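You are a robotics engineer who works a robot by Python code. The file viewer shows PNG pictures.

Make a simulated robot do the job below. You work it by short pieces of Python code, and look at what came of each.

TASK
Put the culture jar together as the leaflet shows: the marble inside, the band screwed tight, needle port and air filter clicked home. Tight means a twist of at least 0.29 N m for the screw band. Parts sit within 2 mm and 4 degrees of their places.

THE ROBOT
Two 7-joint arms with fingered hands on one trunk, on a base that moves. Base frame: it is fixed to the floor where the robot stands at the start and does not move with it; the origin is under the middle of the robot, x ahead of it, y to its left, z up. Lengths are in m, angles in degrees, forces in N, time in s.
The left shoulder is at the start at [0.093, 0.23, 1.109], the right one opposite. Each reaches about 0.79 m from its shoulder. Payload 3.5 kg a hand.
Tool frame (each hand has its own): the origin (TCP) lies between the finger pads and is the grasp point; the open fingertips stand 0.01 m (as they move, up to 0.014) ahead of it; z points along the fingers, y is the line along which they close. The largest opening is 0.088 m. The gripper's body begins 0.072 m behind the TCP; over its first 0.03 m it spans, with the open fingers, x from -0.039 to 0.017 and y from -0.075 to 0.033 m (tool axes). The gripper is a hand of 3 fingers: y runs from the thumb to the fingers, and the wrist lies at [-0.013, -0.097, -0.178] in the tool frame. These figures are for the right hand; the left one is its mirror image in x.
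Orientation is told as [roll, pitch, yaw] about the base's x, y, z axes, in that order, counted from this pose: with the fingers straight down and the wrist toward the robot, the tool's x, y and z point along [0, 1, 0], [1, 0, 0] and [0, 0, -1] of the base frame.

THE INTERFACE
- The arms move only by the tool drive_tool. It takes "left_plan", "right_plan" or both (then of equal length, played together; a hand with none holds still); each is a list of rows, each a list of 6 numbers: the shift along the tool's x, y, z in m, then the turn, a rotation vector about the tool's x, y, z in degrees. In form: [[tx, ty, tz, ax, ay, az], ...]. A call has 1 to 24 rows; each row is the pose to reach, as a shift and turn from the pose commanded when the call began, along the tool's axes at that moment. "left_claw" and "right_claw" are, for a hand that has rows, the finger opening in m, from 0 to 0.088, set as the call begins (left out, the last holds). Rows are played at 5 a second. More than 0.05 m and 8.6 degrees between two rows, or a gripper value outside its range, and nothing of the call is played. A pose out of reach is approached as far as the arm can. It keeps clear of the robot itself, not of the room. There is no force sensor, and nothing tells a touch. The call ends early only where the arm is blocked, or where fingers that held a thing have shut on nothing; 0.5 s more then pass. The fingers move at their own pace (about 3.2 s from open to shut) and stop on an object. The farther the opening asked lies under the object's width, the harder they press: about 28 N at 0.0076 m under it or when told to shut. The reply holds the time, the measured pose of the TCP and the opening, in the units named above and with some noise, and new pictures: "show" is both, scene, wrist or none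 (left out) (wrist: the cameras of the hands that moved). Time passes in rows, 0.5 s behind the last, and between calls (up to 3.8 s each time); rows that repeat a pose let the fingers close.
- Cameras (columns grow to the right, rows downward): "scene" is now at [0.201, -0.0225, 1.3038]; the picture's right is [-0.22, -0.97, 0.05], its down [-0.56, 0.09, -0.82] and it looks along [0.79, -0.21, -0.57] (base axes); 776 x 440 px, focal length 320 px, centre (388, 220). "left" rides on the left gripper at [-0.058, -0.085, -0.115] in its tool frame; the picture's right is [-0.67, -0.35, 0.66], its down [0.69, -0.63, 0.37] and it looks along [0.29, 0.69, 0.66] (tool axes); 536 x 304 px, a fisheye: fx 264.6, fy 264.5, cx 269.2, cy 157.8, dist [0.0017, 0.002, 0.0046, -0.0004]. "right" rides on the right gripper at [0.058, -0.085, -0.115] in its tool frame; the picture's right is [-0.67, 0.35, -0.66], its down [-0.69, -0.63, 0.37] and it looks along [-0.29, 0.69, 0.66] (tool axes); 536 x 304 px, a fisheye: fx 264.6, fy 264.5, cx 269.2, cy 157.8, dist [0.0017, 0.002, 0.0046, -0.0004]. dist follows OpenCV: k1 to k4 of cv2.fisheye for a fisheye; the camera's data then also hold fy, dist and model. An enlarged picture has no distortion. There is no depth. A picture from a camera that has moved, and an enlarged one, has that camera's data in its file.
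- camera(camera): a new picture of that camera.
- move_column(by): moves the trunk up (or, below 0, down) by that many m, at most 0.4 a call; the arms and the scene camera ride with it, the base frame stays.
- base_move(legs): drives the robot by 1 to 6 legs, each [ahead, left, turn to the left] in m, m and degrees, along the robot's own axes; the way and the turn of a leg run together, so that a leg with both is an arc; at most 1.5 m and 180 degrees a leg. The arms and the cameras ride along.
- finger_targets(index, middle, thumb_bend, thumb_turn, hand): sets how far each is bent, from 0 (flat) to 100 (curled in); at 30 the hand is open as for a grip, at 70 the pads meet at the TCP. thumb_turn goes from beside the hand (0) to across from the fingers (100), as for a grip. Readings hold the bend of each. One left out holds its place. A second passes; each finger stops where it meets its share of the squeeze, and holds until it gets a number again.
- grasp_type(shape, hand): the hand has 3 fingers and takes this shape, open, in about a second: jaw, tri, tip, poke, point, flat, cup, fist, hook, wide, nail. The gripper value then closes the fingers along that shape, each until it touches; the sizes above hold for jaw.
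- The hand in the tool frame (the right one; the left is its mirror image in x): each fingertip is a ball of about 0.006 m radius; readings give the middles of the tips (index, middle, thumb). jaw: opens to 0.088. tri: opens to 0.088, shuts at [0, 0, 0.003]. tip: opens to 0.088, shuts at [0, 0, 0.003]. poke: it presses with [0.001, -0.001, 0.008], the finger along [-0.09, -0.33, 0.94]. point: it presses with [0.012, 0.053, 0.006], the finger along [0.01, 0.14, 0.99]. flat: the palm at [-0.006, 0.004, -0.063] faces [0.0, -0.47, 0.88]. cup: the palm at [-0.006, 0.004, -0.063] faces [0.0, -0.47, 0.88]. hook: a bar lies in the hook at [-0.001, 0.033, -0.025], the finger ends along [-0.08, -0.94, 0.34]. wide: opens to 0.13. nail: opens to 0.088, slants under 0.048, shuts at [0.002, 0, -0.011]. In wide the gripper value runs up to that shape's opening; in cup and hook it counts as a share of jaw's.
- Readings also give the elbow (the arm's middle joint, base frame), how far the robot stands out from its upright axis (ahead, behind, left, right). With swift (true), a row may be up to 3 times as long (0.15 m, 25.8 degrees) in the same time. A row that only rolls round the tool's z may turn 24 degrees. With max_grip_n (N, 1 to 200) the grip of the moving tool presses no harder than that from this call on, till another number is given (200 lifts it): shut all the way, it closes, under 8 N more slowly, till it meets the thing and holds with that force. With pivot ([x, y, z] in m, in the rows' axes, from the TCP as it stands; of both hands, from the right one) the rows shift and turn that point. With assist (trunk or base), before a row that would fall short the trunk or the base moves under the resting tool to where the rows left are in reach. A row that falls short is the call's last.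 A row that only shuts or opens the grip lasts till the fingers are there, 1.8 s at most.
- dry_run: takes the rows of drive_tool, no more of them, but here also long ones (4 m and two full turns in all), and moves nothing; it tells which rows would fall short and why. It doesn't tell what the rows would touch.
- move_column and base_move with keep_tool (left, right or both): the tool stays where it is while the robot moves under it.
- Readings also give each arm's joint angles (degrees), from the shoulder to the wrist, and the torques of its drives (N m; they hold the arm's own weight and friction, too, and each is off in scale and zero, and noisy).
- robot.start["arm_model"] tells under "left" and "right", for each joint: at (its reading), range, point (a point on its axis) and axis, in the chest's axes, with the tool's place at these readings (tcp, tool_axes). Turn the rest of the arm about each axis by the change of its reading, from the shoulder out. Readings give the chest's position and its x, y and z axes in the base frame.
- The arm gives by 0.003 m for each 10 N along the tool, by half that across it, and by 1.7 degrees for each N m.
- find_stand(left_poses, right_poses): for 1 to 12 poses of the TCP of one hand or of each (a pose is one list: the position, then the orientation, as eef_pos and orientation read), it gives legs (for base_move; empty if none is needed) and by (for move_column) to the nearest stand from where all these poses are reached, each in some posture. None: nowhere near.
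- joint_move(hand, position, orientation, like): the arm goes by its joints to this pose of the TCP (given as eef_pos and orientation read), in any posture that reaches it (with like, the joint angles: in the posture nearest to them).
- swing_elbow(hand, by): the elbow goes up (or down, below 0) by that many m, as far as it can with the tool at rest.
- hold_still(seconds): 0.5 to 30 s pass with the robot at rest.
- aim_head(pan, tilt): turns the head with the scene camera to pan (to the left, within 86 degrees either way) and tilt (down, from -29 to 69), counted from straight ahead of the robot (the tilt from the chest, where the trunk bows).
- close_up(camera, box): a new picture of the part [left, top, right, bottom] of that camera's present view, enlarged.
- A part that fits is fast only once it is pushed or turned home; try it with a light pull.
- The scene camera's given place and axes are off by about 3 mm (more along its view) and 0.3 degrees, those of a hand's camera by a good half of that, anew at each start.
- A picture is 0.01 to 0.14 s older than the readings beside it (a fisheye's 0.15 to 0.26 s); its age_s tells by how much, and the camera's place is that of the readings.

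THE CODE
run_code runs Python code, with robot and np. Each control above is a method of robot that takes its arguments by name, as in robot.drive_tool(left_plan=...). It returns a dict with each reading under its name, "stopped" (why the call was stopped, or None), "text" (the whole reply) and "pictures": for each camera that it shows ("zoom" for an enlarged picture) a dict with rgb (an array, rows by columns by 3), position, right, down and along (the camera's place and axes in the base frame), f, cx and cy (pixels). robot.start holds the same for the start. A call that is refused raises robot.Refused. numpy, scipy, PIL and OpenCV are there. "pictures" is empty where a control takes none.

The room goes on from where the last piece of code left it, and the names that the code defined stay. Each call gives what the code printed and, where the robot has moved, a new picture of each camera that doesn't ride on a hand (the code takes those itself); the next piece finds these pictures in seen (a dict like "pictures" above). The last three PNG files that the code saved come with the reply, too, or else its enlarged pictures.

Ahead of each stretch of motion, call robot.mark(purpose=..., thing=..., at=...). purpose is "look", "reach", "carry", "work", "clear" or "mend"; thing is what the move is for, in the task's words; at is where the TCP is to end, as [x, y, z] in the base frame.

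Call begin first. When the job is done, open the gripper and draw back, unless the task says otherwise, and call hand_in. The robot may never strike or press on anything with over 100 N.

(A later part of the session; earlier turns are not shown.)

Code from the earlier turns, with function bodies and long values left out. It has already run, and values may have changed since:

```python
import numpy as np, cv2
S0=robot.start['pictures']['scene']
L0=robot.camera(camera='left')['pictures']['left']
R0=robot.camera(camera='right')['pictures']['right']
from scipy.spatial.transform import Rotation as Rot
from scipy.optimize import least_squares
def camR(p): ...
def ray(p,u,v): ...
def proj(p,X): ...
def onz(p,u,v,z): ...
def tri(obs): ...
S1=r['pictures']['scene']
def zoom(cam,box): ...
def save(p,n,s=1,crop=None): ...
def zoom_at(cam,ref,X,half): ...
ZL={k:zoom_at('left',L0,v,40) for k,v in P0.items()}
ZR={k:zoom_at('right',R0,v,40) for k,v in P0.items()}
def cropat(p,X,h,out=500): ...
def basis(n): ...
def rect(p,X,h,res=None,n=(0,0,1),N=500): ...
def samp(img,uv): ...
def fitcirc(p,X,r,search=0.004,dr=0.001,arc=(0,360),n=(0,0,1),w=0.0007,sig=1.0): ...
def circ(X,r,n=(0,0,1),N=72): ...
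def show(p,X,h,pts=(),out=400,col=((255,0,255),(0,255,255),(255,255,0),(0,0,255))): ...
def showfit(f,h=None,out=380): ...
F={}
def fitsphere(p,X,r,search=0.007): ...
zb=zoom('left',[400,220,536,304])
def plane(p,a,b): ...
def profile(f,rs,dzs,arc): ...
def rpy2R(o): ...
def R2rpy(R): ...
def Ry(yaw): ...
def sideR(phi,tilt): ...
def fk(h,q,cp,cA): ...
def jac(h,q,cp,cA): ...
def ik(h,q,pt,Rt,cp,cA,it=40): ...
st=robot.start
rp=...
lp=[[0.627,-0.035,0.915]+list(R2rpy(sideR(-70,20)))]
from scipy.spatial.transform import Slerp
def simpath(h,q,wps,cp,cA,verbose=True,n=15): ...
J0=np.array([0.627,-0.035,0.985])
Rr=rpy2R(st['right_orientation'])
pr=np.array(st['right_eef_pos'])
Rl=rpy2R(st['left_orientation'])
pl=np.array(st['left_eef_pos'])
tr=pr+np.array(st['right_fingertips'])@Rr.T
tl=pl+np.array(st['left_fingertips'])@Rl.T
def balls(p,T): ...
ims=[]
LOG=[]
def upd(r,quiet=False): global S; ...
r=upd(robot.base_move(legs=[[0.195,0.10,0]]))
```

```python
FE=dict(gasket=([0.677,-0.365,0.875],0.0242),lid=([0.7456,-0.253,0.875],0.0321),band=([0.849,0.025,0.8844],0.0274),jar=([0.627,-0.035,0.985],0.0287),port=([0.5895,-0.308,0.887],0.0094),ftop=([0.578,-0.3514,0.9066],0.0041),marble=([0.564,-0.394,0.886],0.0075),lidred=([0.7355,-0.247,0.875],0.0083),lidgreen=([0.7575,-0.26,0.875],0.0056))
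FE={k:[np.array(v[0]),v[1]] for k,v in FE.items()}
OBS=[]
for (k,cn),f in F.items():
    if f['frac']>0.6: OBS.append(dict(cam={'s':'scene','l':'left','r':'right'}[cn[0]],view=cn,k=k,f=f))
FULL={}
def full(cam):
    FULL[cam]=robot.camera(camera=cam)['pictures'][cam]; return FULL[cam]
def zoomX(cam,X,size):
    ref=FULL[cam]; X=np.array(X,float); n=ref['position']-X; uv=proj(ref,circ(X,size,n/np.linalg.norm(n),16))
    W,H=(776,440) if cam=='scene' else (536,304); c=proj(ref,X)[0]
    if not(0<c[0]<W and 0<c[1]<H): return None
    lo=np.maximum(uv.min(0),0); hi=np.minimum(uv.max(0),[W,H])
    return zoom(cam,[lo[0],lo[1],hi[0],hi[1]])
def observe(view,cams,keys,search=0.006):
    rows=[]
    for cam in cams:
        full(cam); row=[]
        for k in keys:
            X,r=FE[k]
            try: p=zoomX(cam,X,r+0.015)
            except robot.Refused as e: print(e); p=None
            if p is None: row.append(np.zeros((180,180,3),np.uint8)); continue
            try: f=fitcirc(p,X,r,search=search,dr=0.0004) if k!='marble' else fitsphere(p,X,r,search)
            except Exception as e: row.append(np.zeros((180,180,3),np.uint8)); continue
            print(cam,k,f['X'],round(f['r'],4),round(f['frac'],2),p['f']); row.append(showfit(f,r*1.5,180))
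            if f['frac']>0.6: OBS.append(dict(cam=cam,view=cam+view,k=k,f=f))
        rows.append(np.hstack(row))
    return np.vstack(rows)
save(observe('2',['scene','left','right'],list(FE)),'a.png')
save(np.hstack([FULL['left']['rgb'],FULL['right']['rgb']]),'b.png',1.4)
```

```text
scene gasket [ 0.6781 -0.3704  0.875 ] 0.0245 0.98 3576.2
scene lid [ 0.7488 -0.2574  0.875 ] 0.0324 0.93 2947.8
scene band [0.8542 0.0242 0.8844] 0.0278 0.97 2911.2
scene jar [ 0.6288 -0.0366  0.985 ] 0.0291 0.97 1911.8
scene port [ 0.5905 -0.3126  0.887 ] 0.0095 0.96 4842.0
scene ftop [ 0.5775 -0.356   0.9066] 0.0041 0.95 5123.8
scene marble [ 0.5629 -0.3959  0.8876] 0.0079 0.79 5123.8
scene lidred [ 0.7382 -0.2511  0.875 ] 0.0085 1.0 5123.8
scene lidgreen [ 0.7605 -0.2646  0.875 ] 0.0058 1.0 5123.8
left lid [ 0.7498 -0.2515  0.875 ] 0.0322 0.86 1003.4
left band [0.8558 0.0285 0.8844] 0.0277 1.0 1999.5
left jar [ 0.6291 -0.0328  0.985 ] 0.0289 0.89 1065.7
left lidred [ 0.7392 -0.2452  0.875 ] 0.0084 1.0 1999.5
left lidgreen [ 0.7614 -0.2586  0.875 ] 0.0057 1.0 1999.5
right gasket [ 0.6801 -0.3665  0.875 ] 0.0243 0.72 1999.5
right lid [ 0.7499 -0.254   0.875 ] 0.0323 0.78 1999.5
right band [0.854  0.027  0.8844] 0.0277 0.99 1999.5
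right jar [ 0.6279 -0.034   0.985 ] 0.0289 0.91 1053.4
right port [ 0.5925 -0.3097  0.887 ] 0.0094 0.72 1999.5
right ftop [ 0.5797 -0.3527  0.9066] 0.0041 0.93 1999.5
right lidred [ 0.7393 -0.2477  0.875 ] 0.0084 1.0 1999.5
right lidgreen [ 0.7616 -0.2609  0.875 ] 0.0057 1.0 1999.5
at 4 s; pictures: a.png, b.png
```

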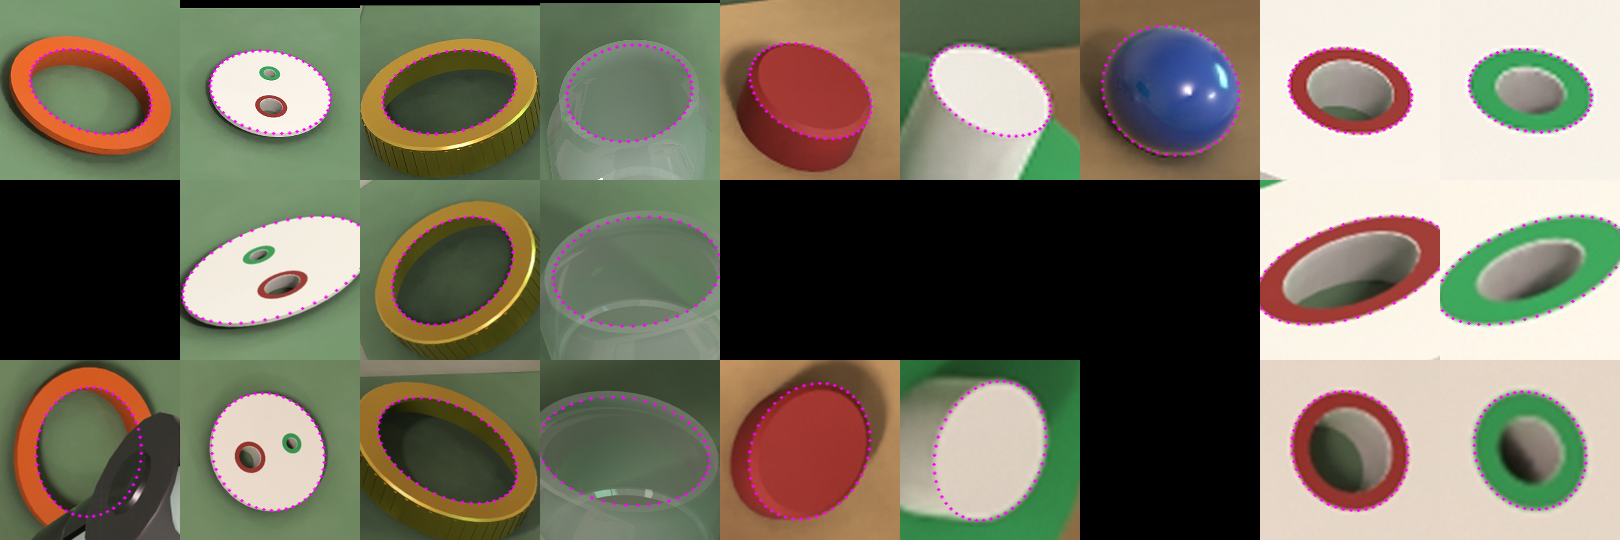

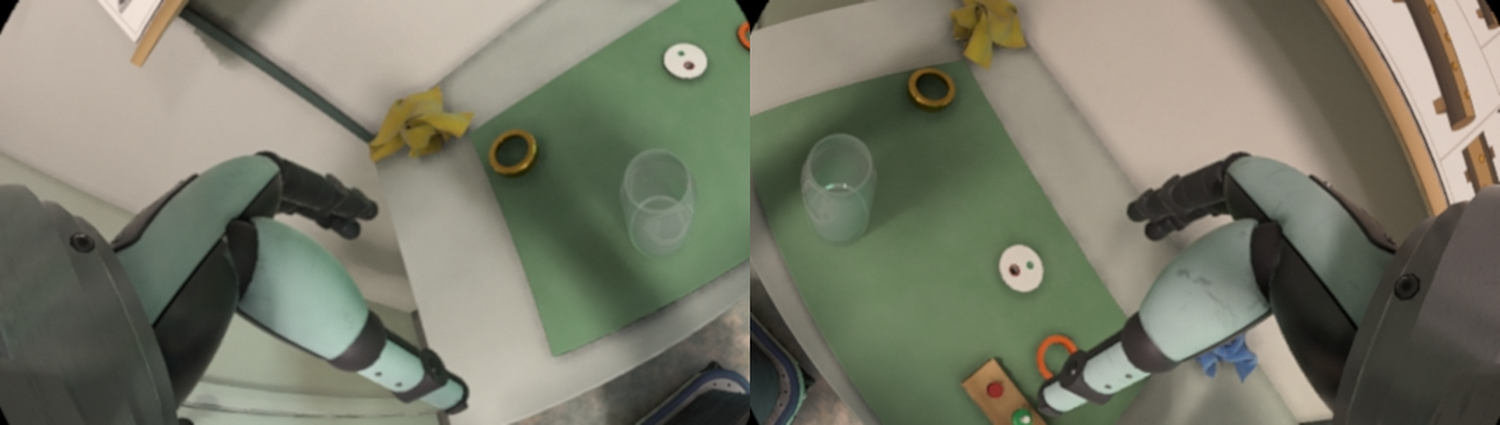

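```python
CAL={c:np.zeros(6) for c in('scene','left','right')}
def corr(p,cam,extra=None):
    if 'raw' in p: p=p['raw']
    R=camR(p); c=CAL[cam] if extra is None else CAL[cam]+extra
    q=dict(p); q['raw']=p; q['position']=p['position']+R@c[:3]; R2=R@Rot.from_rotvec(c[3:]).as_matrix(); q['right'],q['down'],q['along']=R2.T; return q
def prep(o):
    f=o['f'];p=f['p']; c=(f['X']-p['position'])@camR(p); o['dist']=np.linalg.norm(c); o['d']=c/o['dist']; o['ang']=f['r']/o['dist']
    pr=p.get('raw',p); o['R']=camR(pr); o['o']=np.array(pr['position'])
def BA(odo=(0.002,0.2),verbose=True):
    for o in OBS:
        if 'd' not in o: prep(o)
    keys=sorted({o['k'] for o in OBS}); views=sorted({o['view'] for o in OBS}); cams=list(CAL)
    x0=np.r_[np.concatenate([CAL[c] for c in cams]),np.zeros(3),np.concatenate([np.r_[FE[k][0],FE[k][1]] for k in keys]),np.zeros(6*len(views))]
    nk=21+4*len(keys)
    ci=np.array([cams.index(o['cam']) for o in OBS]);vi=np.array([views.index(o['view']) for o in OBS]);ki=np.array([keys.index(o['k']) for o in OBS])
    old=np.array([o['view'] in('s0','s1','l','r') for o in OBS]); Rs=np.array([o['R'] for o in OBS]); Os=np.array([o['o'] for o in OBS]); Ds=np.array([o['d'] for o in OBS]); An=np.array([o['ang'] for o in OBS])
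    sg=np.array([o.get('sg',0.00015 if o['k'] not in('port','lid','marble') else 0.0003) for o in OBS])
    def res(x,det=False):
        C=x[:18].reshape(3,6);od=x[18:21];K=x[21:nk].reshape(-1,4);V=x[nk:].reshape(-1,6)
        c=C[ci]+V[vi]; X=K[ki,:3].copy(); X[old]+=np.c_[od[0]-od[2]*X[old,1],od[1]+od[2]*X[old,0],0*X[old,0]]
        L=Rot.from_rotvec(c[:,3:]).inv().apply(np.einsum('nji,nj->ni',Rs,X-Os)-c[:,:3]); D=np.linalg.norm(L,axis=1)
        e=L-Ds*D[:,None]; er=An*D-K[ki,3]
        if det: return e,er
        pc=np.array([[.003,.003,.005]+[np.radians(.3)]*3]+2*[[.0018,.0018,.003]+[np.radians(.18)]*3])
        return np.r_[(e/sg[:,None]).ravel(),er/(sg*0.6),(C/pc).ravel(),od/[odo[0],odo[0],np.radians(odo[1])],(V/([.00025]*3+[np.radians(.05)]*3)).ravel()]
    s=least_squares(res,x0,x_scale=0.001,loss='soft_l1',f_scale=2); x=s.x; sd=np.sqrt(np.diag(np.linalg.inv(s.jac.T@s.jac)))
    for i,c in enumerate(cams):
        CAL[c]=x[6*i:6*i+6]
        if verbose: print(c,(CAL[c][:3]*1e3).round(2),np.degrees(CAL[c][3:]).round(2),'sd',(sd[6*i:6*i+3]*1e3).round(2))
    for i,k in enumerate(keys):
        FE[k]=[x[21+4*i:24+4*i].copy(),x[24+4*i]]
        if verbose: print(k,FE[k][0],round(FE[k][1],5),'sd',(sd[21+4*i:24+4*i]*1e3).round(2))
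    global VIEWC; VIEWC={v:x[nk+6*i:nk+6*i+6] for i,v in enumerate(views)}
    e,er=res(x,True); print('odo',x[18:20]*1e3,np.degrees(x[20]),'cost',s.cost,'n',len(OBS),'rms',np.sqrt((e**2).sum(1).mean())*1e3,'worst',[(OBS[i]['view'],OBS[i]['k'],round(np.linalg.norm(e[i])*1e3,2)) for i in np.argsort(-np.linalg.norm(e,axis=1))[:3]])
BA(); BA(odo=(0.0002,0.02))
```

```text
scene [0.01 1.04 0.53] [ 0.08 -0.46  0.19] sd [1.05 1.36 1.4 ]
left [ 0.07 -0.37 -2.58] [ 0.02 -0.27 -0.09] sd [1.13 1.14 1.71]
right [-0.62 -0.26 -0.51] [0.11 0.18 0.33] sd [1.39 1.17 1.84]
band [0.8589 0.0288 0.8826] 0.02787 sd [3.37 1.59 3.59]
ftop [ 0.5804 -0.3519  0.9048] 0.00409 sd [2.   2.59 3.39]
gasket [ 0.6815 -0.3663  0.873 ] 0.02439 sd [2.51 2.74 3.62]
jar [ 0.6291 -0.0331  0.9862] 0.02888 sd [1.96 1.24 2.88]
lid [ 0.7524 -0.2537  0.8729] 0.03246 sd [2.82 2.2  3.61]
lidgreen [ 0.764  -0.2606  0.8732] 0.00568 sd [2.88 2.24 3.61]
lidred [ 0.7416 -0.2472  0.8731] 0.00846 sd [2.74 2.15 3.59]
marble [ 0.5677 -0.3954  0.8822] 0.00763 sd [2.05 2.87 3.58]
port [ 0.5937 -0.309   0.8847] 0.0095 sd [2.03 2.38 3.51]
odo [1.124  0.5211] 0.01376479816728762 cost 24.33807604204401 n 56 rms 0.06807178143655902 worst [('scene2', 'marble', np.float64(0.18)), ('l', 'port', np.float64(0.15)), ('s1', 'marble', np.float64(0.14))]
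scene [0.21 0.62 0.37] [ 0.08 -0.45  0.19] sd [1.04 1.3  1.42]
left [ 0.26 -0.35 -3.41] [ 0.02 -0.25 -0.08] sd [1.12 1.15 1.52]
right [-1.25 -0.68 -1.51] [0.1  0.18 0.33] sd [1.26 1.01 1.52]
band [0.8561 0.0287 0.8855] 0.02771 sd [1.77 1.42 2.  ]
ftop [ 0.5792 -0.3498  0.9075] 0.00407 sd [1.42 1.27 1.86]
gasket [ 0.6798 -0.3641  0.8759] 0.02425 sd [1.56 1.36 1.96]
jar [ 0.6277 -0.0328  0.9884] 0.02872 sd [1.32 1.16 1.7 ]
lid [ 0.7503 -0.2522  0.8758] 0.03227 sd [1.61 1.36 1.96]
lidgreen [ 0.7617 -0.259   0.8761] 0.00565 sd [1.61 1.36 1.95]
lidred [ 0.7395 -0.2457  0.876 ] 0.00841 sd [1.57 1.34 1.92]
marble [ 0.5666 -0.393   0.8851] 0.00759 sd [1.51 1.36 1.98]
port [ 0.5924 -0.3072  0.8876] 0.00944 sd [1.44 1.29 1.88]
odo [0.0241 0.0139] 0.002536664728690454 cost 24.805316638410098 n 56 rms 0.06858967183090038 worst [('scene2', 'marble', np.float64(0.18)), ('l', 'port', np.float64(0.15)), ('right2', 'band', np.float64(0.14))]
at 4 s; pictures: none, as the robot has not moved
```

```python
def pose(h,r=None):
    r=r or S; return np.array(r[h+'_eef_pos'],float),rpy2R(r[h+'_orientation'])
def path(p0,R0_,wps,n=None,v=0.03,w=6.0,blend=0.04,ease=0.3):
    # wps: list of (pos,R); corner-rounded polyline, eased in and out
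    P=[np.array(p0)]+[np.array(a[0],float) for a in wps]; Rs=[R0_]+[a[1] for a in wps]
    L=[max(np.linalg.norm(P[i+1]-P[i])/v,np.degrees(Rot.from_matrix(Rs[i+1]@Rs[i].T).magnitude())/w,1e-3) for i in range(len(wps))]
    T=np.r_[0,np.cumsum(L)]; sl=Slerp(T,Rot.from_matrix(Rs)); P=np.array(P)
    lin=lambda t:np.array([np.interp(t,T,P[:,k]) for k in range(3)])
    def at(t):
        for i in range(1,len(P)-1):
            a=min(0.5,blend/max(np.linalg.norm(P[i]-P[i-1]),1e-6))*L[i-1]; b=min(0.5,blend/max(np.linalg.norm(P[i+1]-P[i]),1e-6))*L[i]
            if T[i]-a<t<T[i]+b:
                s=(t-T[i]+a)/(a+b); ts=(1-s)**2*(T[i]-a)+2*s*(1-s)*T[i]+s*s*(T[i]+b)
                return (1-s)**2*lin(T[i]-a)+2*s*(1-s)*P[i]+s*s*lin(T[i]+b),sl(min(ts,T[-1])).as_matrix()
        return lin(t),sl(min(t,T[-1])).as_matrix()
    n=n or int(min(24,max(2,np.ceil(T[-1]/(1-ease)))))
    u=np.linspace(0,1,1001); vel=np.minimum(1,np.minimum(u,1-u)/ease+0.15); s=np.cumsum(vel); s=(s-s[0])/(s[-1]-s[0])
    return [at(np.interp((i+1)/n,u,s)*T[-1]) for i in range(n)]
def torows(p0,R0_,ps):
    return [[float(x) for x in np.r_[R0_.T@(p-p0),np.degrees(Rot.from_matrix(R0_.T@R).as_rotvec())]] for p,R in ps]
def plan(h,wps,**k):
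    p0,R_=pose(h); ps=path(p0,R_,wps,**k); al=[(p0,R_)]+ps
    ms=max(np.linalg.norm(al[i+1][0]-al[i][0]) for i in range(len(ps))); ma=max(np.degrees(Rot.from_matrix(al[i+1][1]@al[i][1].T).magnitude()) for i in range(len(ps)))
    print(h,'rows',len(ps),'max step',round(ms,4),round(ma,1)); return torows(p0,R_,ps)
def up(z): return np.array([0,0,z])
RL=sideR(-90,22); JX=FE['jar'][0]; HL=np.array([JX[0],JX[1],0.915]); preL=HL-0.075*RL[:,2]
M=FE['marble'][0]; preM=M+up(0.06)
lp_=plan('left',[(preL-0.06*RL[:,2]+up(0.03),sideR(-90,32)),(preL,RL)],n=15,blend=0.06); rp_=plan('right',[(preM+up(0.05),Ry(10)),(preM,Ry(10))],n=15)
print(robot.dry_run(left_plan=lp_,right_plan=rp_)['text'])
print(robot.dry_run(left_plan=plan('left',[(preL,RL),(HL,RL)]))['text'])
B=FE['band'][0]
p0,R_=pose('right')
print(robot.dry_run(right_plan=torows(p0,R_,[(M,Ry(10)),(M+up(.12),Ry(10)),(JX+up(0.04),Ry(50)),(FE['gasket'][0],Ry(20)),(JX+up(0.04),Ry(60)),(B+up(0.13),Ry(30)),(B-up(0.01),Ry(30)),(B+up(0.13),Ry(30)),(JX+up(0.03),Ry(110)),(JX,Ry(110)),(JX,Ry(40)),(JX,Ry(-10))]))['text'])
```

```text
left rows 15 max step 0.0276 7.7
right rows 15 max step 0.0287 1.1
every row is in reach
left fingertips at the last pose, as now bent (base frame): [[0.676, 0.034, 0.947], [0.677, 0.038, 0.934], [0.577, 0.037, 0.943]]
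right fingertips at the last pose, as now bent (base frame): [[0.614, -0.379, 0.945], [0.617, -0.392, 0.944], [0.517, -0.401, 0.946]]
left rows 20 max step 0.023 5.8
every row is in reach
left fingertips at the last pose, as now bent (base frame): [[0.676, -0.036, 0.919], [0.677, -0.031, 0.906], [0.577, -0.033, 0.914]]
every row is in reach
right fingertips at the last pose, as now bent (base frame): [[0.677, -0.035, 0.988], [0.675, -0.049, 0.987], [0.578, -0.023, 0.989]]
at 4 s; pictures: scene
```

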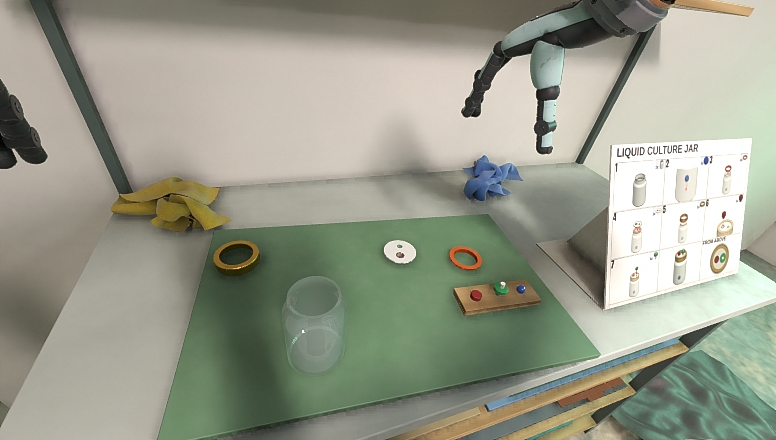

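```python
robot.mark(purpose='reach',thing='marble (right hand) and jar (left hand)',at=[float(x) for x in preM])
upd(robot.grasp_type(shape='wide',hand='left'),True)
lp_=plan('left',[(preL-0.06*RL[:,2]+up(0.03),sideR(-90,32)),(preL,RL)],n=15,blend=0.06); rp_=plan('right',[(preM+up(0.05),Ry(10)),(preM,Ry(10))],n=15)
r=upd(robot.drive_tool(left_plan=lp_,right_plan=rp_,left_claw=0.108,right_claw=0.03))
save(np.hstack([full('left')['rgb'],full('right')['rgb']]),'b.png',1.4)
```

```text
left rows 15 max step 0.0276 7.7
right rows 15 max step 0.0286 1.1
t 8.9 stopped: None
left [0.6269, 0.0385, 0.9442] [-67.8, -0.1, -0.2] w 0.1087 q [61.7, 46.5, -59.4, 133.4, 27.6, -58.3, 149.2] elb [0.5106, 0.4919, 0.9577] 
   tips [[-0.0063, 0.0603, -0.0048], [0.0091, 0.0602, -0.0032], [-0.0001, -0.0607, -0.0041]] tau [11.15, 2.93, 5.51, 1.83, -0.4, 0.23, 0.02]
right [0.5659, -0.3918, 0.9462] [0.2, 0.0, 9.8] w 0.0297 q [82.0, 136.3, -88.0, 121.3, 128.4, -40.0, -5.5] elb [0.1971, -0.3941, 1.2125] 
   tips [[0.0056, 0.0212, 0.0024], [-0.0093, 0.0207, 0.0024], [0.0002, -0.0216, 0.0021]] tau [1.37, 4.24, 5.11, -1.91, 0.09, 0.29, 0.0]
{"left joints allow a turn about the tool's z of": [320.0, -40.0], "right joints allow a turn about the tool's z of": [20.0, -60.0]}
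at 9 s; pictures: scene, b.png
```

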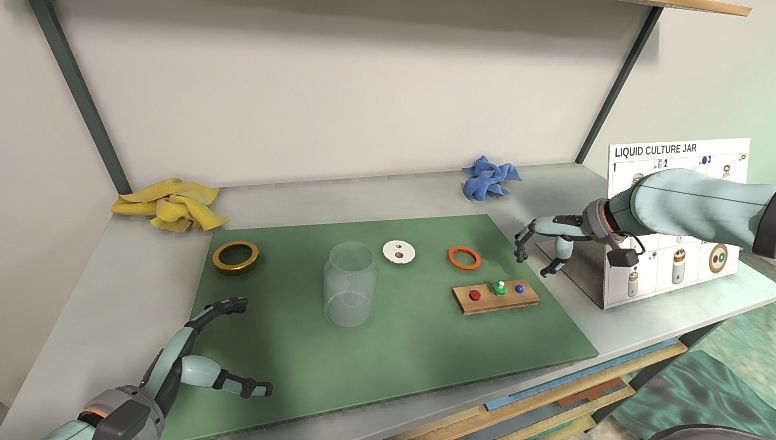

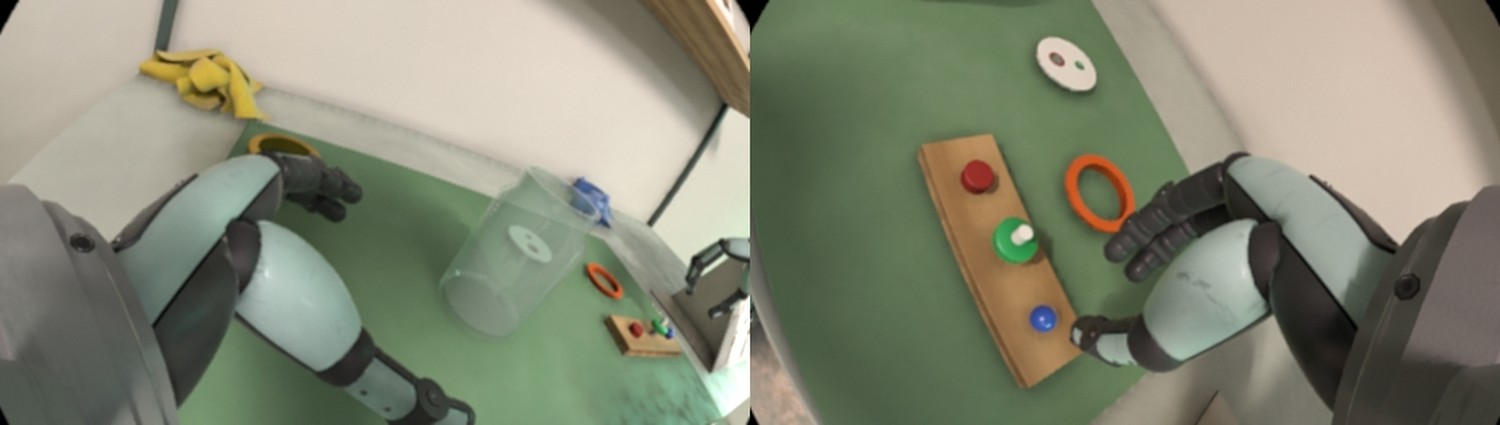

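```python
print(r['text'])
full('scene')
sc=corr(FULL['scene'],'scene'); Jn=onz(sc,350.5,256,FE['jar'][0][2]); print('jar now',Jn, 'before',FE['jar'][0])
FE['jar2']=[Jn,FE['jar'][1]]
save(observe('3',['scene','left','right'],[k for k in FE if k!='jar']),'a.png')
```

```text
clock: 8.9
left_eef_pos: [0.6269, 0.0385, 0.9442]
left_orientation: [-67.8, -0.1, -0.2]
left_width: 0.1087
left_shape: wide
left_bend: [23.0, 23.0, 0.0, 100.0]
left_fingertips: [[-0.0063, 0.0603, -0.0048], [0.0091, 0.0602, -0.0032], [-0.0001, -0.0607, -0.0041]]
left_joint angles: [61.7, 46.5, -59.4, 133.4, 27.6, -58.3, 149.2]
left_joint torques: [11.15, 2.93, 5.51, 1.83, -0.4, 0.23, 0.02]
left_elbow: [0.5106, 0.4919, 0.9577]
right_eef_pos: [0.5659, -0.3918, 0.9462]
right_orientation: [0.2, 0.0, 9.8]
right_width: 0.0297
right_shape: jaw
right_bend: [57.0, 57.0, 57.0, 100.0]
right_fingertips: [[0.0056, 0.0212, 0.0024], [-0.0093, 0.0207, 0.0024], [0.0002, -0.0216, 0.0021]]
right_joint angles: [82.0, 136.3, -88.0, 121.3, 128.4, -40.0, -5.5]
right_joint torques: [1.37, 4.24, 5.11, -1.91, 0.09, 0.29, 0.0]
right_elbow: [0.1971, -0.3941, 1.2125]
left joints allow a turn about the tool's z of: [320.0, -40.0]
right joints allow a turn about the tool's z of: [20.0, -60.0]
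trunk travel left (down, up): [-0.166, 0.288]
robot x, y, heading: [0.1909, 0.0998, 0.4]
stands out: [0.506, 0.26, 0.456, 0.581]
chest position: [0.2319, 0.0983, 1.0847]
chest axes: [[0.9755, 0.0039, -0.2198], [-0.0038, 1.0, 0.001], [0.2198, -0.0002, 0.9756]]
head pan, tilt: [-32.0, 25.9]
jar now [ 0.6722 -0.1027  0.9884] before [ 0.6277 -0.0328  0.9884]
scene gasket [ 0.6782 -0.3684  0.8759] 0.0244 0.99 3576.2
scene lid [ 0.7485 -0.2557  0.8758] 0.0323 0.94 2953.9
scene band [0.8528 0.0249 0.8855] 0.0276 0.97 2911.2
scene port [ 0.5911 -0.311   0.8876] 0.0095 0.94 4858.7
scene ftop [ 0.5779 -0.354   0.9075] 0.0041 0.94 5123.8
scene marble [ 0.5642 -0.3957  0.8868] 0.0078 0.88 5123.8
scene lidred [ 0.7378 -0.2493  0.876 ] 0.0085 1.0 5123.8
scene lidgreen [ 0.7599 -0.2626  0.8761] 0.0057 1.0 5123.8
scene jar2 [ 0.6685 -0.1079  0.9884] 0.0288 0.92 2272.6
left gasket [ 0.6807 -0.3581  0.8759] 0.024 0.75 1999.5
left lid [ 0.75   -0.2466  0.8758] 0.0318 0.8 1999.5
left band [0.8529 0.0305 0.8855] 0.0272 0.63 1999.5
left port [ 0.5945 -0.3013  0.8876] 0.0094 0.58 1999.5
left ftop [ 0.5815 -0.3427  0.9075] 0.0041 0.82 1999.5
left marble [ 0.5689 -0.3925  0.8837] 0.0076 0.64 1999.5
left lidred [ 0.7394 -0.2402  0.876 ] 0.0084 0.93 1999.5
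left lidgreen [ 0.7612 -0.2532  0.8761] 0.0057 0.86 1999.5
left jar2 [ 0.6656 -0.0957  0.9884] 0.0291 0.45 1174.9
right gasket [ 0.6767 -0.3661  0.8759] 0.0238 1.0 1870.3
right lid [ 0.7451 -0.2562  0.8758] 0.0315 0.93 1514.8
right port [ 0.5908 -0.3103  0.8876] 0.0093 0.84 1909.3
right ftop [ 0.5779 -0.3524  0.9075] 0.004 0.91 1999.5
right marble [ 0.5656 -0.3948  0.885 ] 0.0077 0.69 1999.5
right lidred [ 0.7344 -0.2501  0.876 ] 0.0083 1.0 1999.5
right lidgreen [ 0.7562 -0.263   0.8761] 0.0056 1.0 1999.5
at 9 s; pictures: a.png
```

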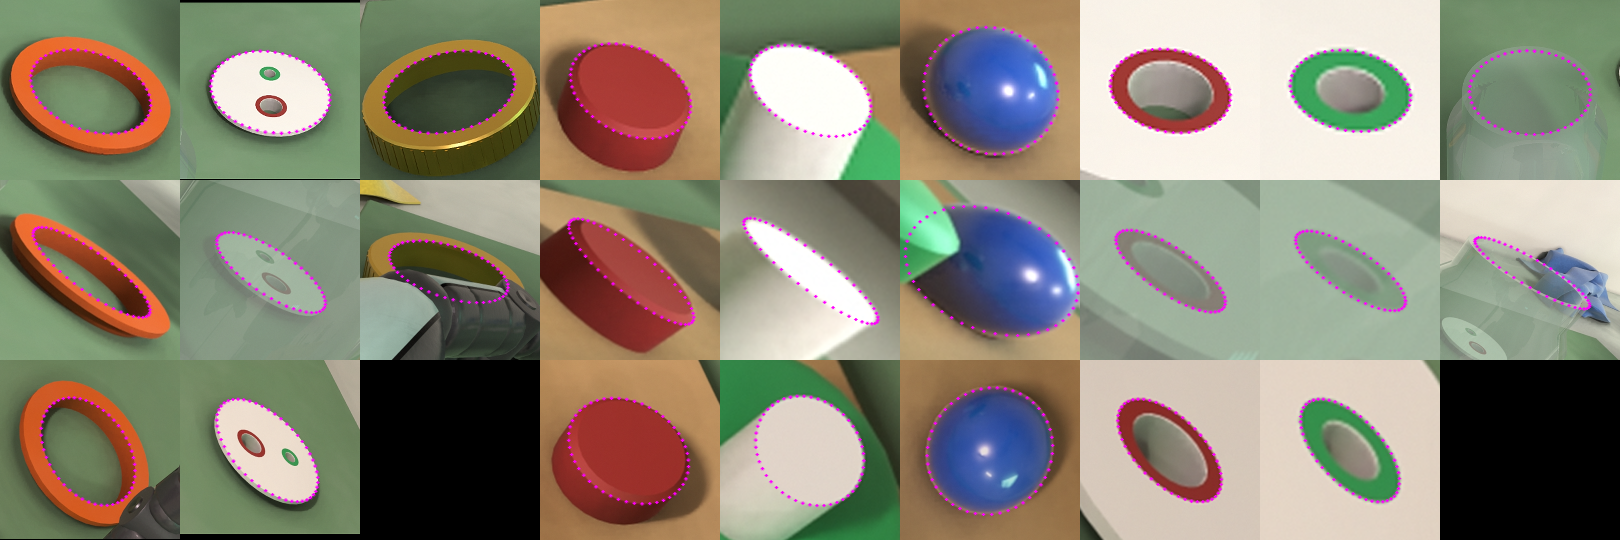

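```python
OBS=[o for o in OBS if not(o['view']=='left3' and o['k'] in('marble','band'))]
BA(odo=(0.002,0.2)); BA(odo=(0.0003,0.03))
def cz(cam,X,size):
    p=zoomX(cam,X,size); return None if p is None else corr(p,cam,VIEWC.get(cam+CURV))
CURV='3'
J=FE['jar2'][0]
p=cz('left',J-up(0.06),0.08); q=cz('scene',J-up(0.06),0.08)
ov=[circ(J,0.0323),circ(J-up(0.1185),0.0403),circ(J-up(0.026),0.0403)]
save(np.hstack([show(p,J-up(0.06),0.1,ov,700),show(q,J-up(0.06),0.08,ov,700)]),'a.png')
M=FE['marble'][0]; p=cz('right',M,0.02); q=cz('left',FE['ftop'][0]-up(0.02),0.05)
save(np.hstack([show(p,M,0.02,[],600),show(q,FE['ftop'][0]-up(0.02),0.1,[],600)]),'b.png')
```

```text
code15:27: RuntimeWarning: invalid value encountered in sqrt
  s=least_squares(res,x0,x_scale=0.001,loss='soft_l1',f_scale=2); x=s.x; sd=np.sqrt(np.diag(np.linalg.inv(s.jac.T@s.jac)))
scene [-0.17  0.92  0.11] [-0.07 -0.57  0.12] sd [0.79 0.92 0.99]
left [-0.22  0.17 -2.32] [-0.18 -0.26 -0.05] sd [0.74 0.88 0.94]
right [-1.07 -0.74  0.2 ] [ 0.14 -0.01  0.25] sd [0.76 0.79 1.  ]
band [0.8586 0.0309 0.881 ] 0.0279 sd [1.3  0.77 0.85]
ftop [ 0.5807 -0.3507  0.9035] 0.0041 sd [1.16 0.74 0.82]
gasket [ 0.6818 -0.3647  0.8715] 0.02441 sd [1.19 0.8  0.85]
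jar [ 0.6289 -0.0317  0.9851] 0.0289 sd [1.11 0.59 0.7 ]
jar2 [ 0.6701 -0.104   0.9865] 0.02884 sd [nan nan nan]
lid [ 0.7526 -0.252   0.8712] 0.03247 sd [1.2  0.75 0.77]
lidgreen [ 0.7642 -0.2589  0.8714] 0.00571 sd [1.2  0.76 0.76]
lidred [ 0.7418 -0.2456  0.8714] 0.00849 sd [1.18 0.74 0.74]
marble [ 0.5679 -0.394   0.8811] 0.00773 sd [1.21 0.85 0.98]
port [ 0.5939 -0.3077  0.8835] 0.0095 sd [1.16 0.74 0.83]
odo [0.6031 0.9419] 0.0041337112510278825 cost 39.8042283627027 n 77 rms 0.08748203849161112 worst [('right3', 'marble', np.float64(0.22)), ('right2', 'band', np.float64(0.2)), ('scene3', 'band', np.float64(0.2))]
scene [-0.2   0.88  0.3 ] [-0.07 -0.54  0.13] sd [0.79 0.91 0.97]
left [ 0.    0.12 -2.32] [-0.16 -0.24 -0.04] sd [0.73 0.87 0.94]
right [-1.35 -0.96 -0.06] [0.1  0.03 0.26] sd [0.76 0.77 0.98]
band [0.8583 0.0305 0.8813] 0.02787 sd [1.3  0.74 0.83]
ftop [ 0.5804 -0.3503  0.904 ] 0.00409 sd [1.14 0.69 0.78]
gasket [ 0.6813 -0.3644  0.872 ] 0.02438 sd [1.18 0.75 0.81]
jar [ 0.6287 -0.0318  0.9855] 0.02886 sd [1.11 0.59 0.67]
jar2 [ 0.6714 -0.1049  0.9851] 0.02896 sd [nan nan nan]
lid [ 0.7522 -0.2519  0.8717] 0.03243 sd [1.19 0.73 0.73]
lidgreen [ 0.7637 -0.2588  0.8719] 0.0057 sd [1.18 0.73 0.72]
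lidred [ 0.7414 -0.2455  0.8719] 0.00848 sd [1.17 0.72 0.7 ]
marble [ 0.5676 -0.3935  0.8816] 0.00772 sd [1.19 0.79 0.93]
port [ 0.5936 -0.3074  0.884 ] 0.00948 sd [1.14 0.71 0.78]
odo [0.1857 0.2842] 0.021131881685646205 cost 41.77416956863459 n 77 rms 0.08854030797544415 worst [('right2', 'band', np.float64(0.24)), ('right3', 'marble', np.float64(0.22)), ('s1', 'marble', np.float64(0.19))]
at 9 s; pictures: a.png, b.png
```

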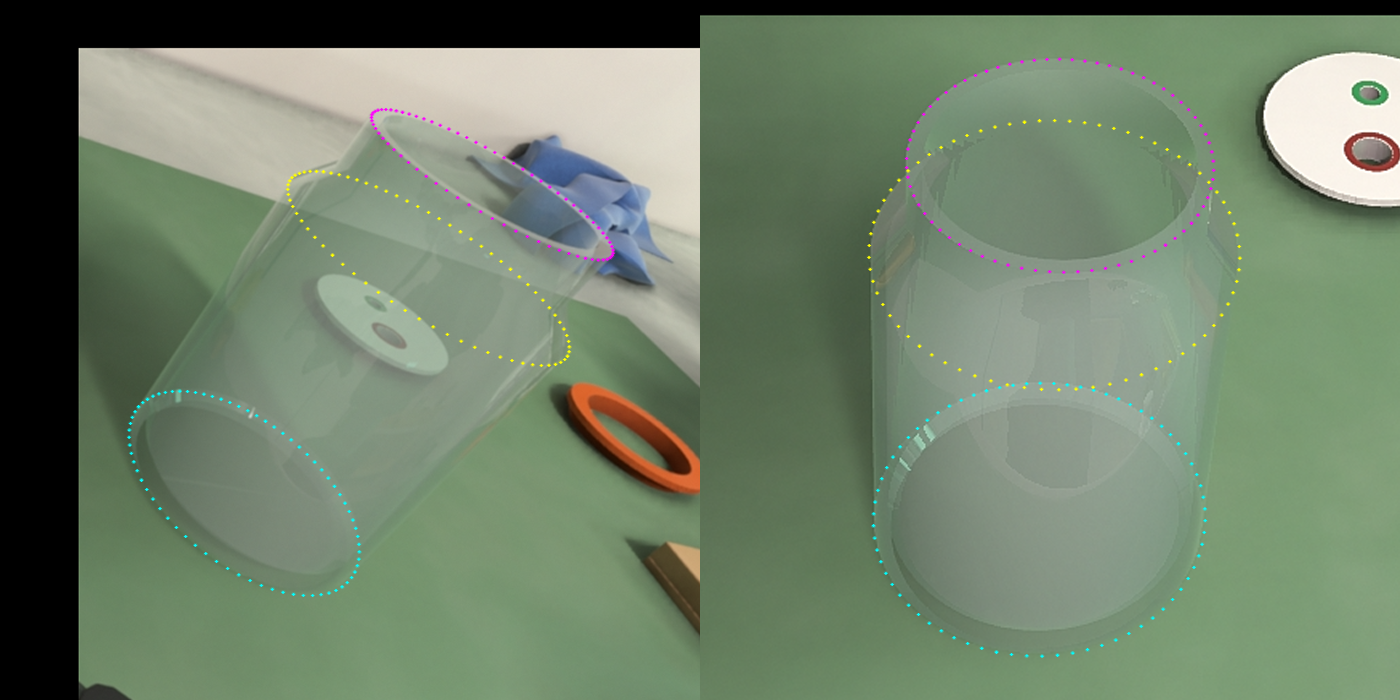

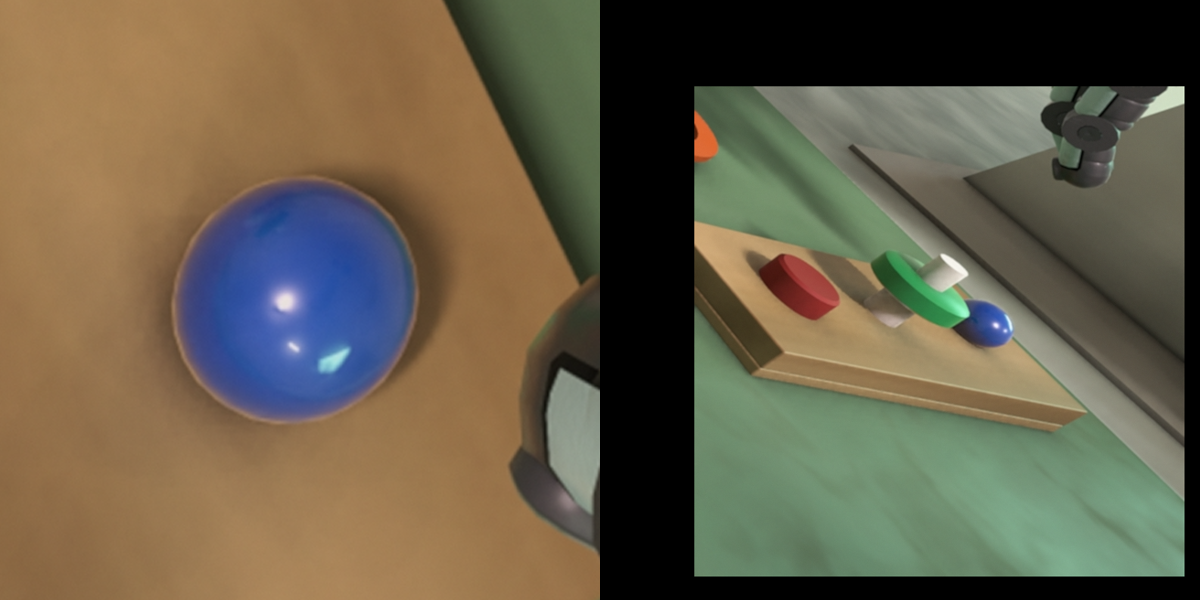

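```python
def tips(h,r=None):
    r=r or S; p,R=pose(h,r); return p+np.array(r[h+'_fingertips'])@R.T
tr=tips('right'); tl=tips('left'); ims=[]
for cam,X,T,h in (('scene',tr.mean(0),tr,0.04),('left',tr.mean(0),tr,0.06),('right',tr.mean(0),tr,0.035),('scene',tl[:2].mean(0),tl,0.02),('scene',tl[2],tl,0.02),('left',tl[:2].mean(0),tl,0.02)):
    p=cz(cam,X,min(h,0.04)); ims.append(show(p,X,h,balls(p,T),520))
save(np.vstack([np.hstack(ims[:3]),np.hstack(ims[3:])]),'a.png')
# jar rim in left camera, outer edge
p=cz('left',J,0.045); f=fitcirc(p,J,0.0325,search=0.0,dr=0.001,w=0.002); print(f['X'],f['r'],f['frac'])
p=cz('scene',J,0.045); f=fitcirc(p,J,0.0325,search=0.002,dr=0.001); print(f['X'],f['r'],f['frac'])
for cam in('left','scene'):
    p=cz(cam,J-up(0.122),0.05); f=fitcirc(p,J-up(0.122),0.041,search=0.004,dr=0.001); print(cam,'bottom',f['X'],f['r'],f['frac'])
for cam in ('left','right','scene'):
    X=FE['ftop'][0]; p=cz(cam,X-up(0.015),0.025); f=dict(p=p,X=X)
    print(cam,'filter base',profile(f,np.arange(.0047,.0054,.0001),np.arange(-.031,-.024,.0002),(-85,85))[:1],'disc',profile(f,np.arange(.012,.0128,.0001),np.arange(-.019,-.007,.0002),(-85,85))[:2])
    X=FE['port'][0]; p=cz(cam,X,0.02); f=dict(p=p,X=X); print('  port',profile(f,np.arange(.0093,.0097,.0001),np.arange(-.011,.002,.0002),(-85,85))[:2])
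    X=FE['gasket'][0]; p=cz(cam,X,0.04); f=dict(p=p,X=X); print('  gasket',profile(f,np.arange(.026,.033,.0002),np.arange(-.011,.001,.0002),(-70,70))[:4])
```

```text
[ 0.6722 -0.1059  0.9851] 0.03255541723700255 0.5916666666666667
[ 0.6714 -0.1049  0.9851] 0.03244678216283098 0.8833333333333333
left bottom [ 0.6741 -0.1089  0.8631] 0.04012850783214176 0.2833333333333333
scene bottom [ 0.6744 -0.1062  0.8631] 0.04027265959730724 0.7
left filter base [(23.6, 5.2, -27.8)] disc [(55.2, 12.2, -16.2), (44.1, 12.7, -9.8)]
  port [(56.3, 9.5, -7.8), (39.4, 9.7, 0.2)]
  gasket [(35.0, 32.6, 0.2), (27.0, 26.0, 0.8), (26.4, 32.4, -3.0), (14.2, 27.0, -9.0)]
right filter base [(25.2, 4.7, -24.2)] disc [(74.2, 12.4, -16.0), (73.4, 12.5, -10.0)]
  port [(77.7, 9.5, -8.0), (54.9, 9.5, 0.0)]
  gasket [(65.3, 32.2, -3.4), (53.4, 32.4, 0.0), (8.5, 31.6, -9.0), (2.8, 26.0, 0.8)]
scene filter base [(64.8, 4.9, -28.0)] disc [(67.5, 12.5, -10.0), (62.7, 12.3, -16.2)]
  port [(84.7, 9.3, -8.2), (56.4, 9.6, 0.2)]
  gasket [(65.7, 32.4, 0.0), (62.6, 32.4, -3.0), (11.2, 32.8, -8.2), (8.3, 26.0, 0.8)]
at 9 s; pictures: a.png
```

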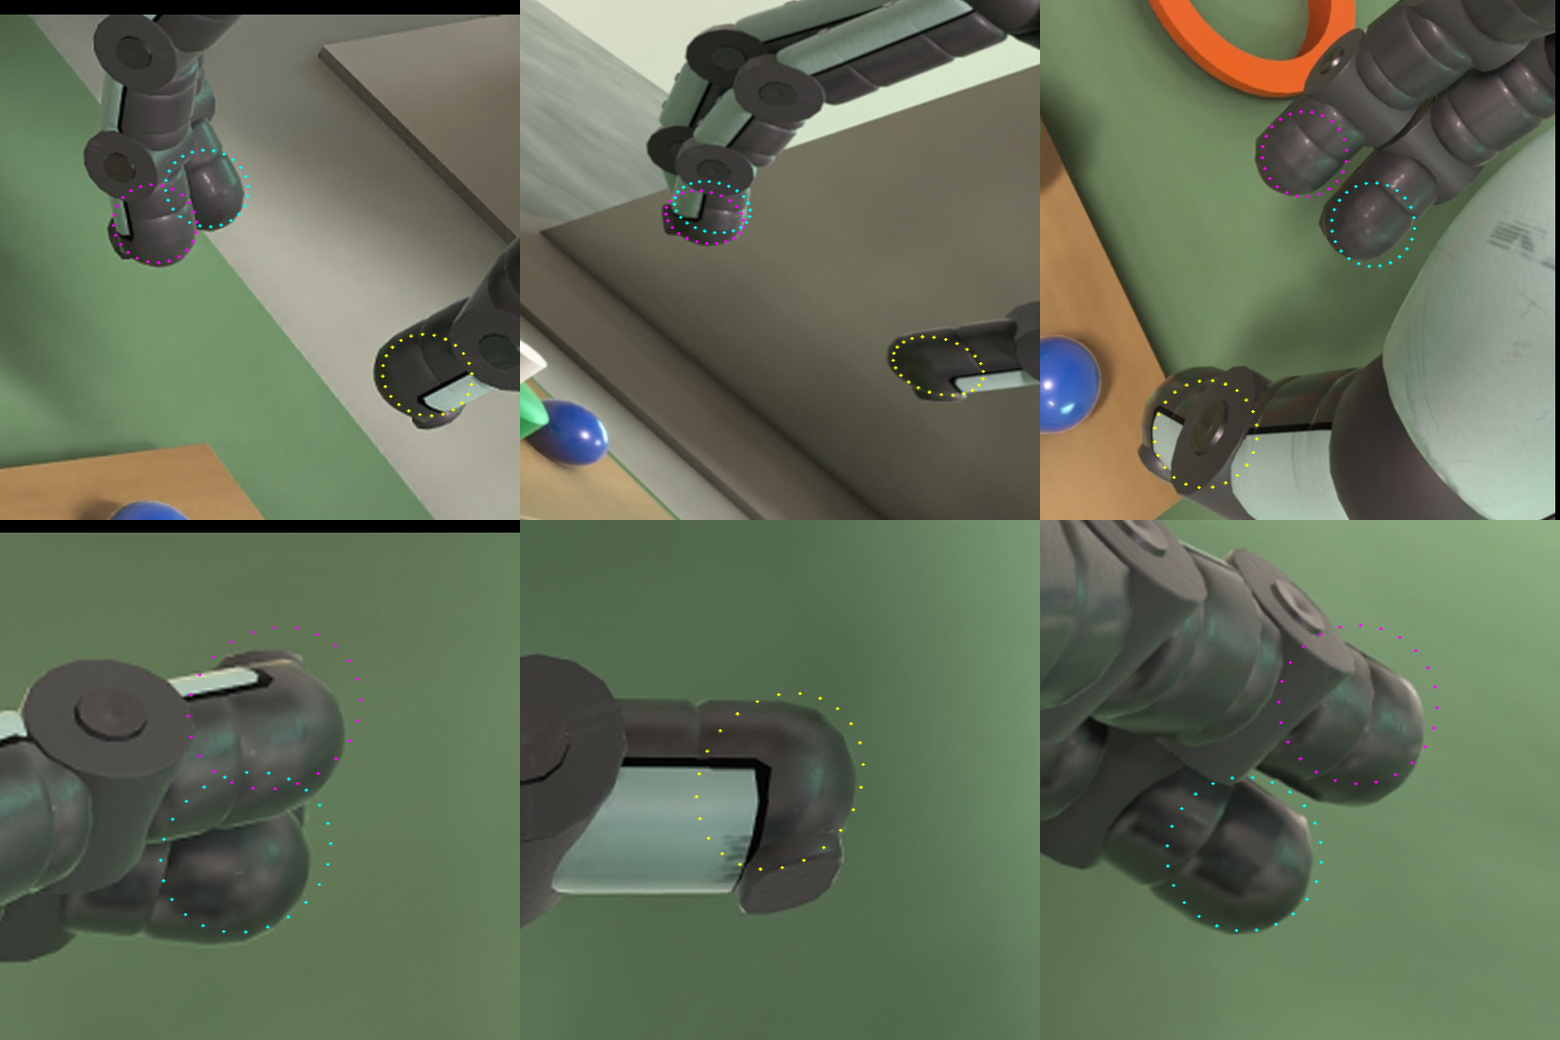

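```python
RL=sideR(-90,27); J=np.array([0.6716,-0.1052,0.9853]); HL=np.array([J[0],J[1]-0.001,0.914])
M=FE['marble'][0]; RM=Ry(10); GM=np.array([M[0],M[1],0.8852])-RM@np.array([-0.0018,0.0006,0])
simpath('left',S['left_joint angles'],[('hold',HL,RL)],S['chest position'],S['chest axes'])
lp_=plan('left',[(HL-0.06*RL[:,2],RL),(HL,RL)],n=11,blend=0.03); rp_=plan('right',[(GM+up(0.02),RM),(GM,RM)],n=11)
d=robot.dry_run(left_plan=lp_,right_plan=rp_); print(d['text'])
if 'every row is in reach' in d['text']:
    robot.mark(purpose='reach',thing='marble (right hand) and jar (left hand)',at=[float(x) for x in GM])
    r=upd(robot.drive_tool(left_plan=lp_,right_plan=rp_))
    CURV='4'
    for c in CAL: full(c)
    tr=tips('right'); tl=tips('left'); print(tr-M, tl-J)
    save(np.hstack([show(cz('scene',M,0.03),M,0.04,[],500),show(cz('right',M,0.03),M,0.035,[],500),show(cz('scene',J-up(.05),0.08),J-up(.05),0.08,[circ(J,0.0324)],500)]),'a.png')
```

```text
hold [ 74.  19. -66. 103.  27. -60. 147.] err 0.0 elbow [0.56 0.34 0.95] wrist [0.57 0.06 0.98]
left rows 11 max step 0.0188 0.9
right rows 11 max step 0.0088 0.1
every row is in reach
left fingertips at the last pose, as now bent (base frame): [[0.732, -0.105, 0.92], [0.732, -0.1, 0.907], [0.611, -0.103, 0.915]]
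right fingertips at the last pose, as now bent (base frame): [[0.587, -0.383, 0.883], [0.59, -0.397, 0.883], [0.547, -0.396, 0.884]]
t 11.6 stopped: None
left [0.6723, -0.1068, 0.9127] [-63.1, 0.3, -0.1] w 0.1087 q [73.8, 19.4, -66.0, 103.2, 27.0, -60.3, 147.4] elb [0.5621, 0.3424, 0.9516] 
   tips [[-0.0063, 0.0603, -0.0048], [0.0091, 0.0602, -0.0032], [-0.0001, -0.0607, -0.0041]] tau [13.84, 0.59, 6.32, 2.42, -0.38, 0.16, 0.04]
right [0.5679, -0.39, 0.8853] [0.2, 0.0, 9.8] w 0.0297 q [78.5, 131.2, -96.0, 121.8, 119.5, -26.3, -8.1] elb [0.2215, -0.4047, 1.2076] 
   tips [[0.0056, 0.0212, 0.0024], [-0.0093, 0.0207, 0.0024], [0.0002, -0.0216, 0.0021]] tau [2.54, 6.23, 5.06, -1.19, 0.09, 0.21, 0.0]
{"left joints allow a turn about the tool's z of": [330.0, -60.0], "right joints allow a turn about the tool's z of": [0.0, -60.0]}
[[ 0.0203  0.0127  0.0013]
 [ 0.0223 -0.0021  0.0013]
 [-0.021   0.      0.0016]] [[ 0.061  -0.0003 -0.0651]
 [ 0.0609  0.0053 -0.0796]
 [-0.06    0.0021 -0.0703]]
at 12 s; pictures: scene, a.png
```

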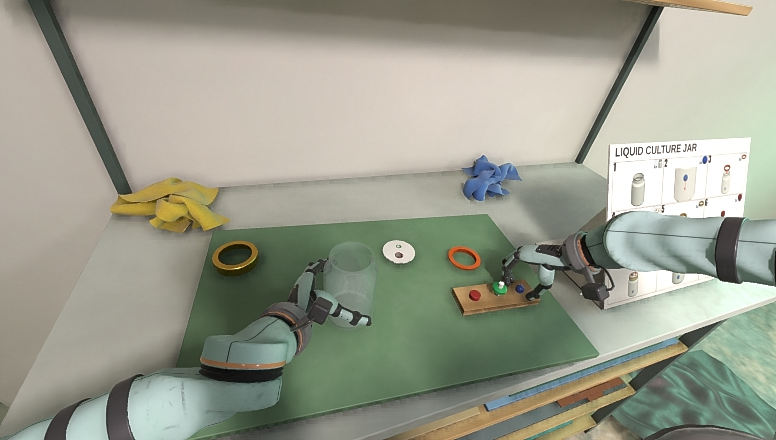

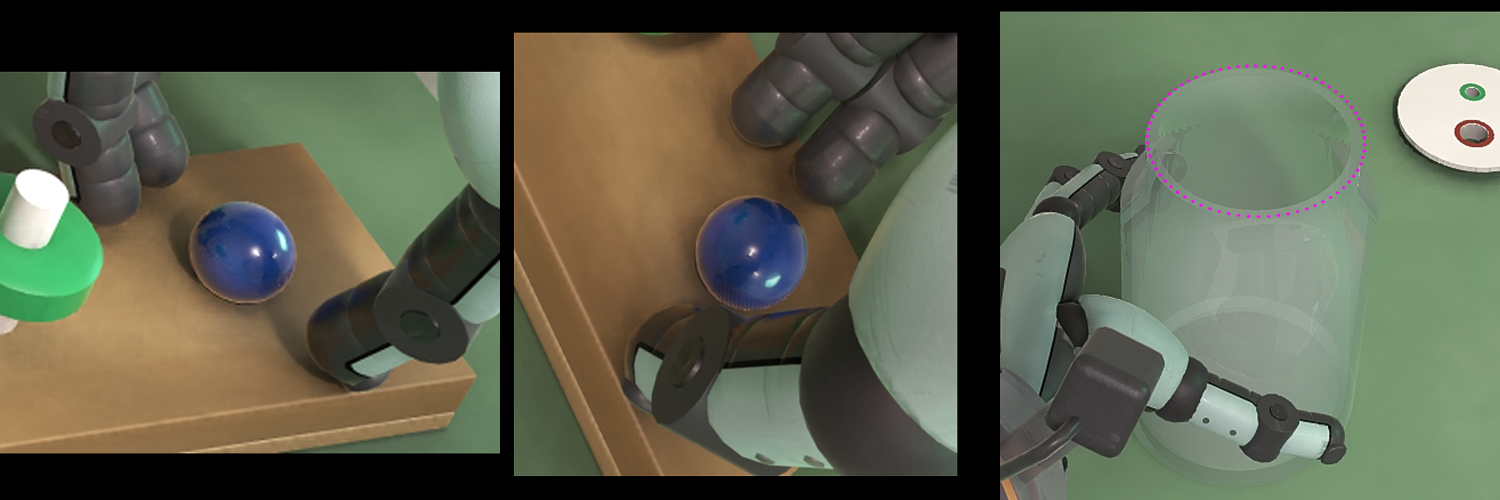

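```python
FE['jar2'][0]=J.copy()
a=observe('4',['scene','right'],['marble','port','ftop','gasket','lidred','lidgreen'],0.006)
b=observe('4',['scene','left'],['jar2'],0.005)
save(a,'a.png'); save(b,'b.png',2)
BA(odo=(0.0005,0.05))
def intool(h,X): p,R=pose(h); return R.T@(np.array(X)-p)
print(intool('right',FE['marble'][0]))
```

```text
scene marble [ 0.565  -0.3974  0.8845] 0.008 0.75 5123.8
scene port [ 0.5927 -0.3135  0.884 ] 0.0095 0.93 4858.7
scene ftop [ 0.5795 -0.3568  0.904 ] 0.0041 0.93 5123.8
scene gasket [ 0.6804 -0.3714  0.872 ] 0.0246 1.0 3576.2
scene lidred [ 0.7405 -0.2515  0.8719] 0.0085 1.0 5123.8
scene lidgreen [ 0.7629 -0.265   0.8719] 0.0058 1.0 5123.8
right marble [ 0.5674 -0.3956  0.8822] 0.0078 0.86 1762.4
right port [ 0.5935 -0.3107  0.884 ] 0.0094 0.93 1531.7
right ftop [ 0.5803 -0.3532  0.904 ] 0.004 0.92 1956.8
right gasket [ 0.6804 -0.3672  0.872 ] 0.0241 0.85 1566.6
right lidred [ 0.7389 -0.2498  0.8719] 0.0084 1.0 1999.5
right lidgreen [ 0.761  -0.2629  0.8719] 0.0056 1.0 1999.5
scene jar2 [ 0.6707 -0.1091  0.9853] 0.0289 0.93 2265.3
left jar2 [ 0.6661 -0.1013  0.9853] 0.0296 0.57 560.5
scene [-0.32  0.95 -0.13] [-0.03 -0.54  0.13] sd [0.78 0.91 0.96]
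left [-0.36  0.24 -2.23] [-0.14 -0.27 -0.06] sd [0.72 0.87 0.93]
right [-1.08 -0.95 -0.21] [0.13 0.05 0.22] sd [0.73 0.77 0.99]
band [0.8596 0.0308 0.8807] 0.02794 sd [1.26 0.71 0.8 ]
ftop [ 0.5812 -0.3511  0.9033] 0.00409 sd [1.14 0.67 0.73]
gasket [ 0.6824 -0.3652  0.8713] 0.02444 sd [1.17 0.72 0.74]
jar [ 0.6294 -0.0317  0.9851] 0.02892 sd [1.11 0.57 0.66]
jar2 [ 0.6624 -0.0998  0.9952] 0.02801 sd [128.08  68.16 138.57]
lid [ 0.7533 -0.2524  0.871 ] 0.03251 sd [1.17 0.7  0.69]
lidgreen [ 0.765  -0.2593  0.8712] 0.00572 sd [1.16 0.7  0.67]
lidred [ 0.7425 -0.246   0.8712] 0.0085 sd [1.15 0.69 0.66]
marble [ 0.5683 -0.3943  0.8809] 0.00781 sd [1.19 0.76 0.86]
port [ 0.5944 -0.3081  0.8833] 0.00951 sd [1.14 0.68 0.72]
odo [0.42   0.5693] 0.02539407111878212 cost 56.39390191740854 n 90 rms 0.10961276841348797 worst [('right4', 'marble', np.float64(0.31)), ('right3', 'marble', np.float64(0.27)), ('right2', 'band', np.float64(0.25))]
[-0.0044 -0.0003  0.0044]
at 12 s; pictures: a.png, b.png
```

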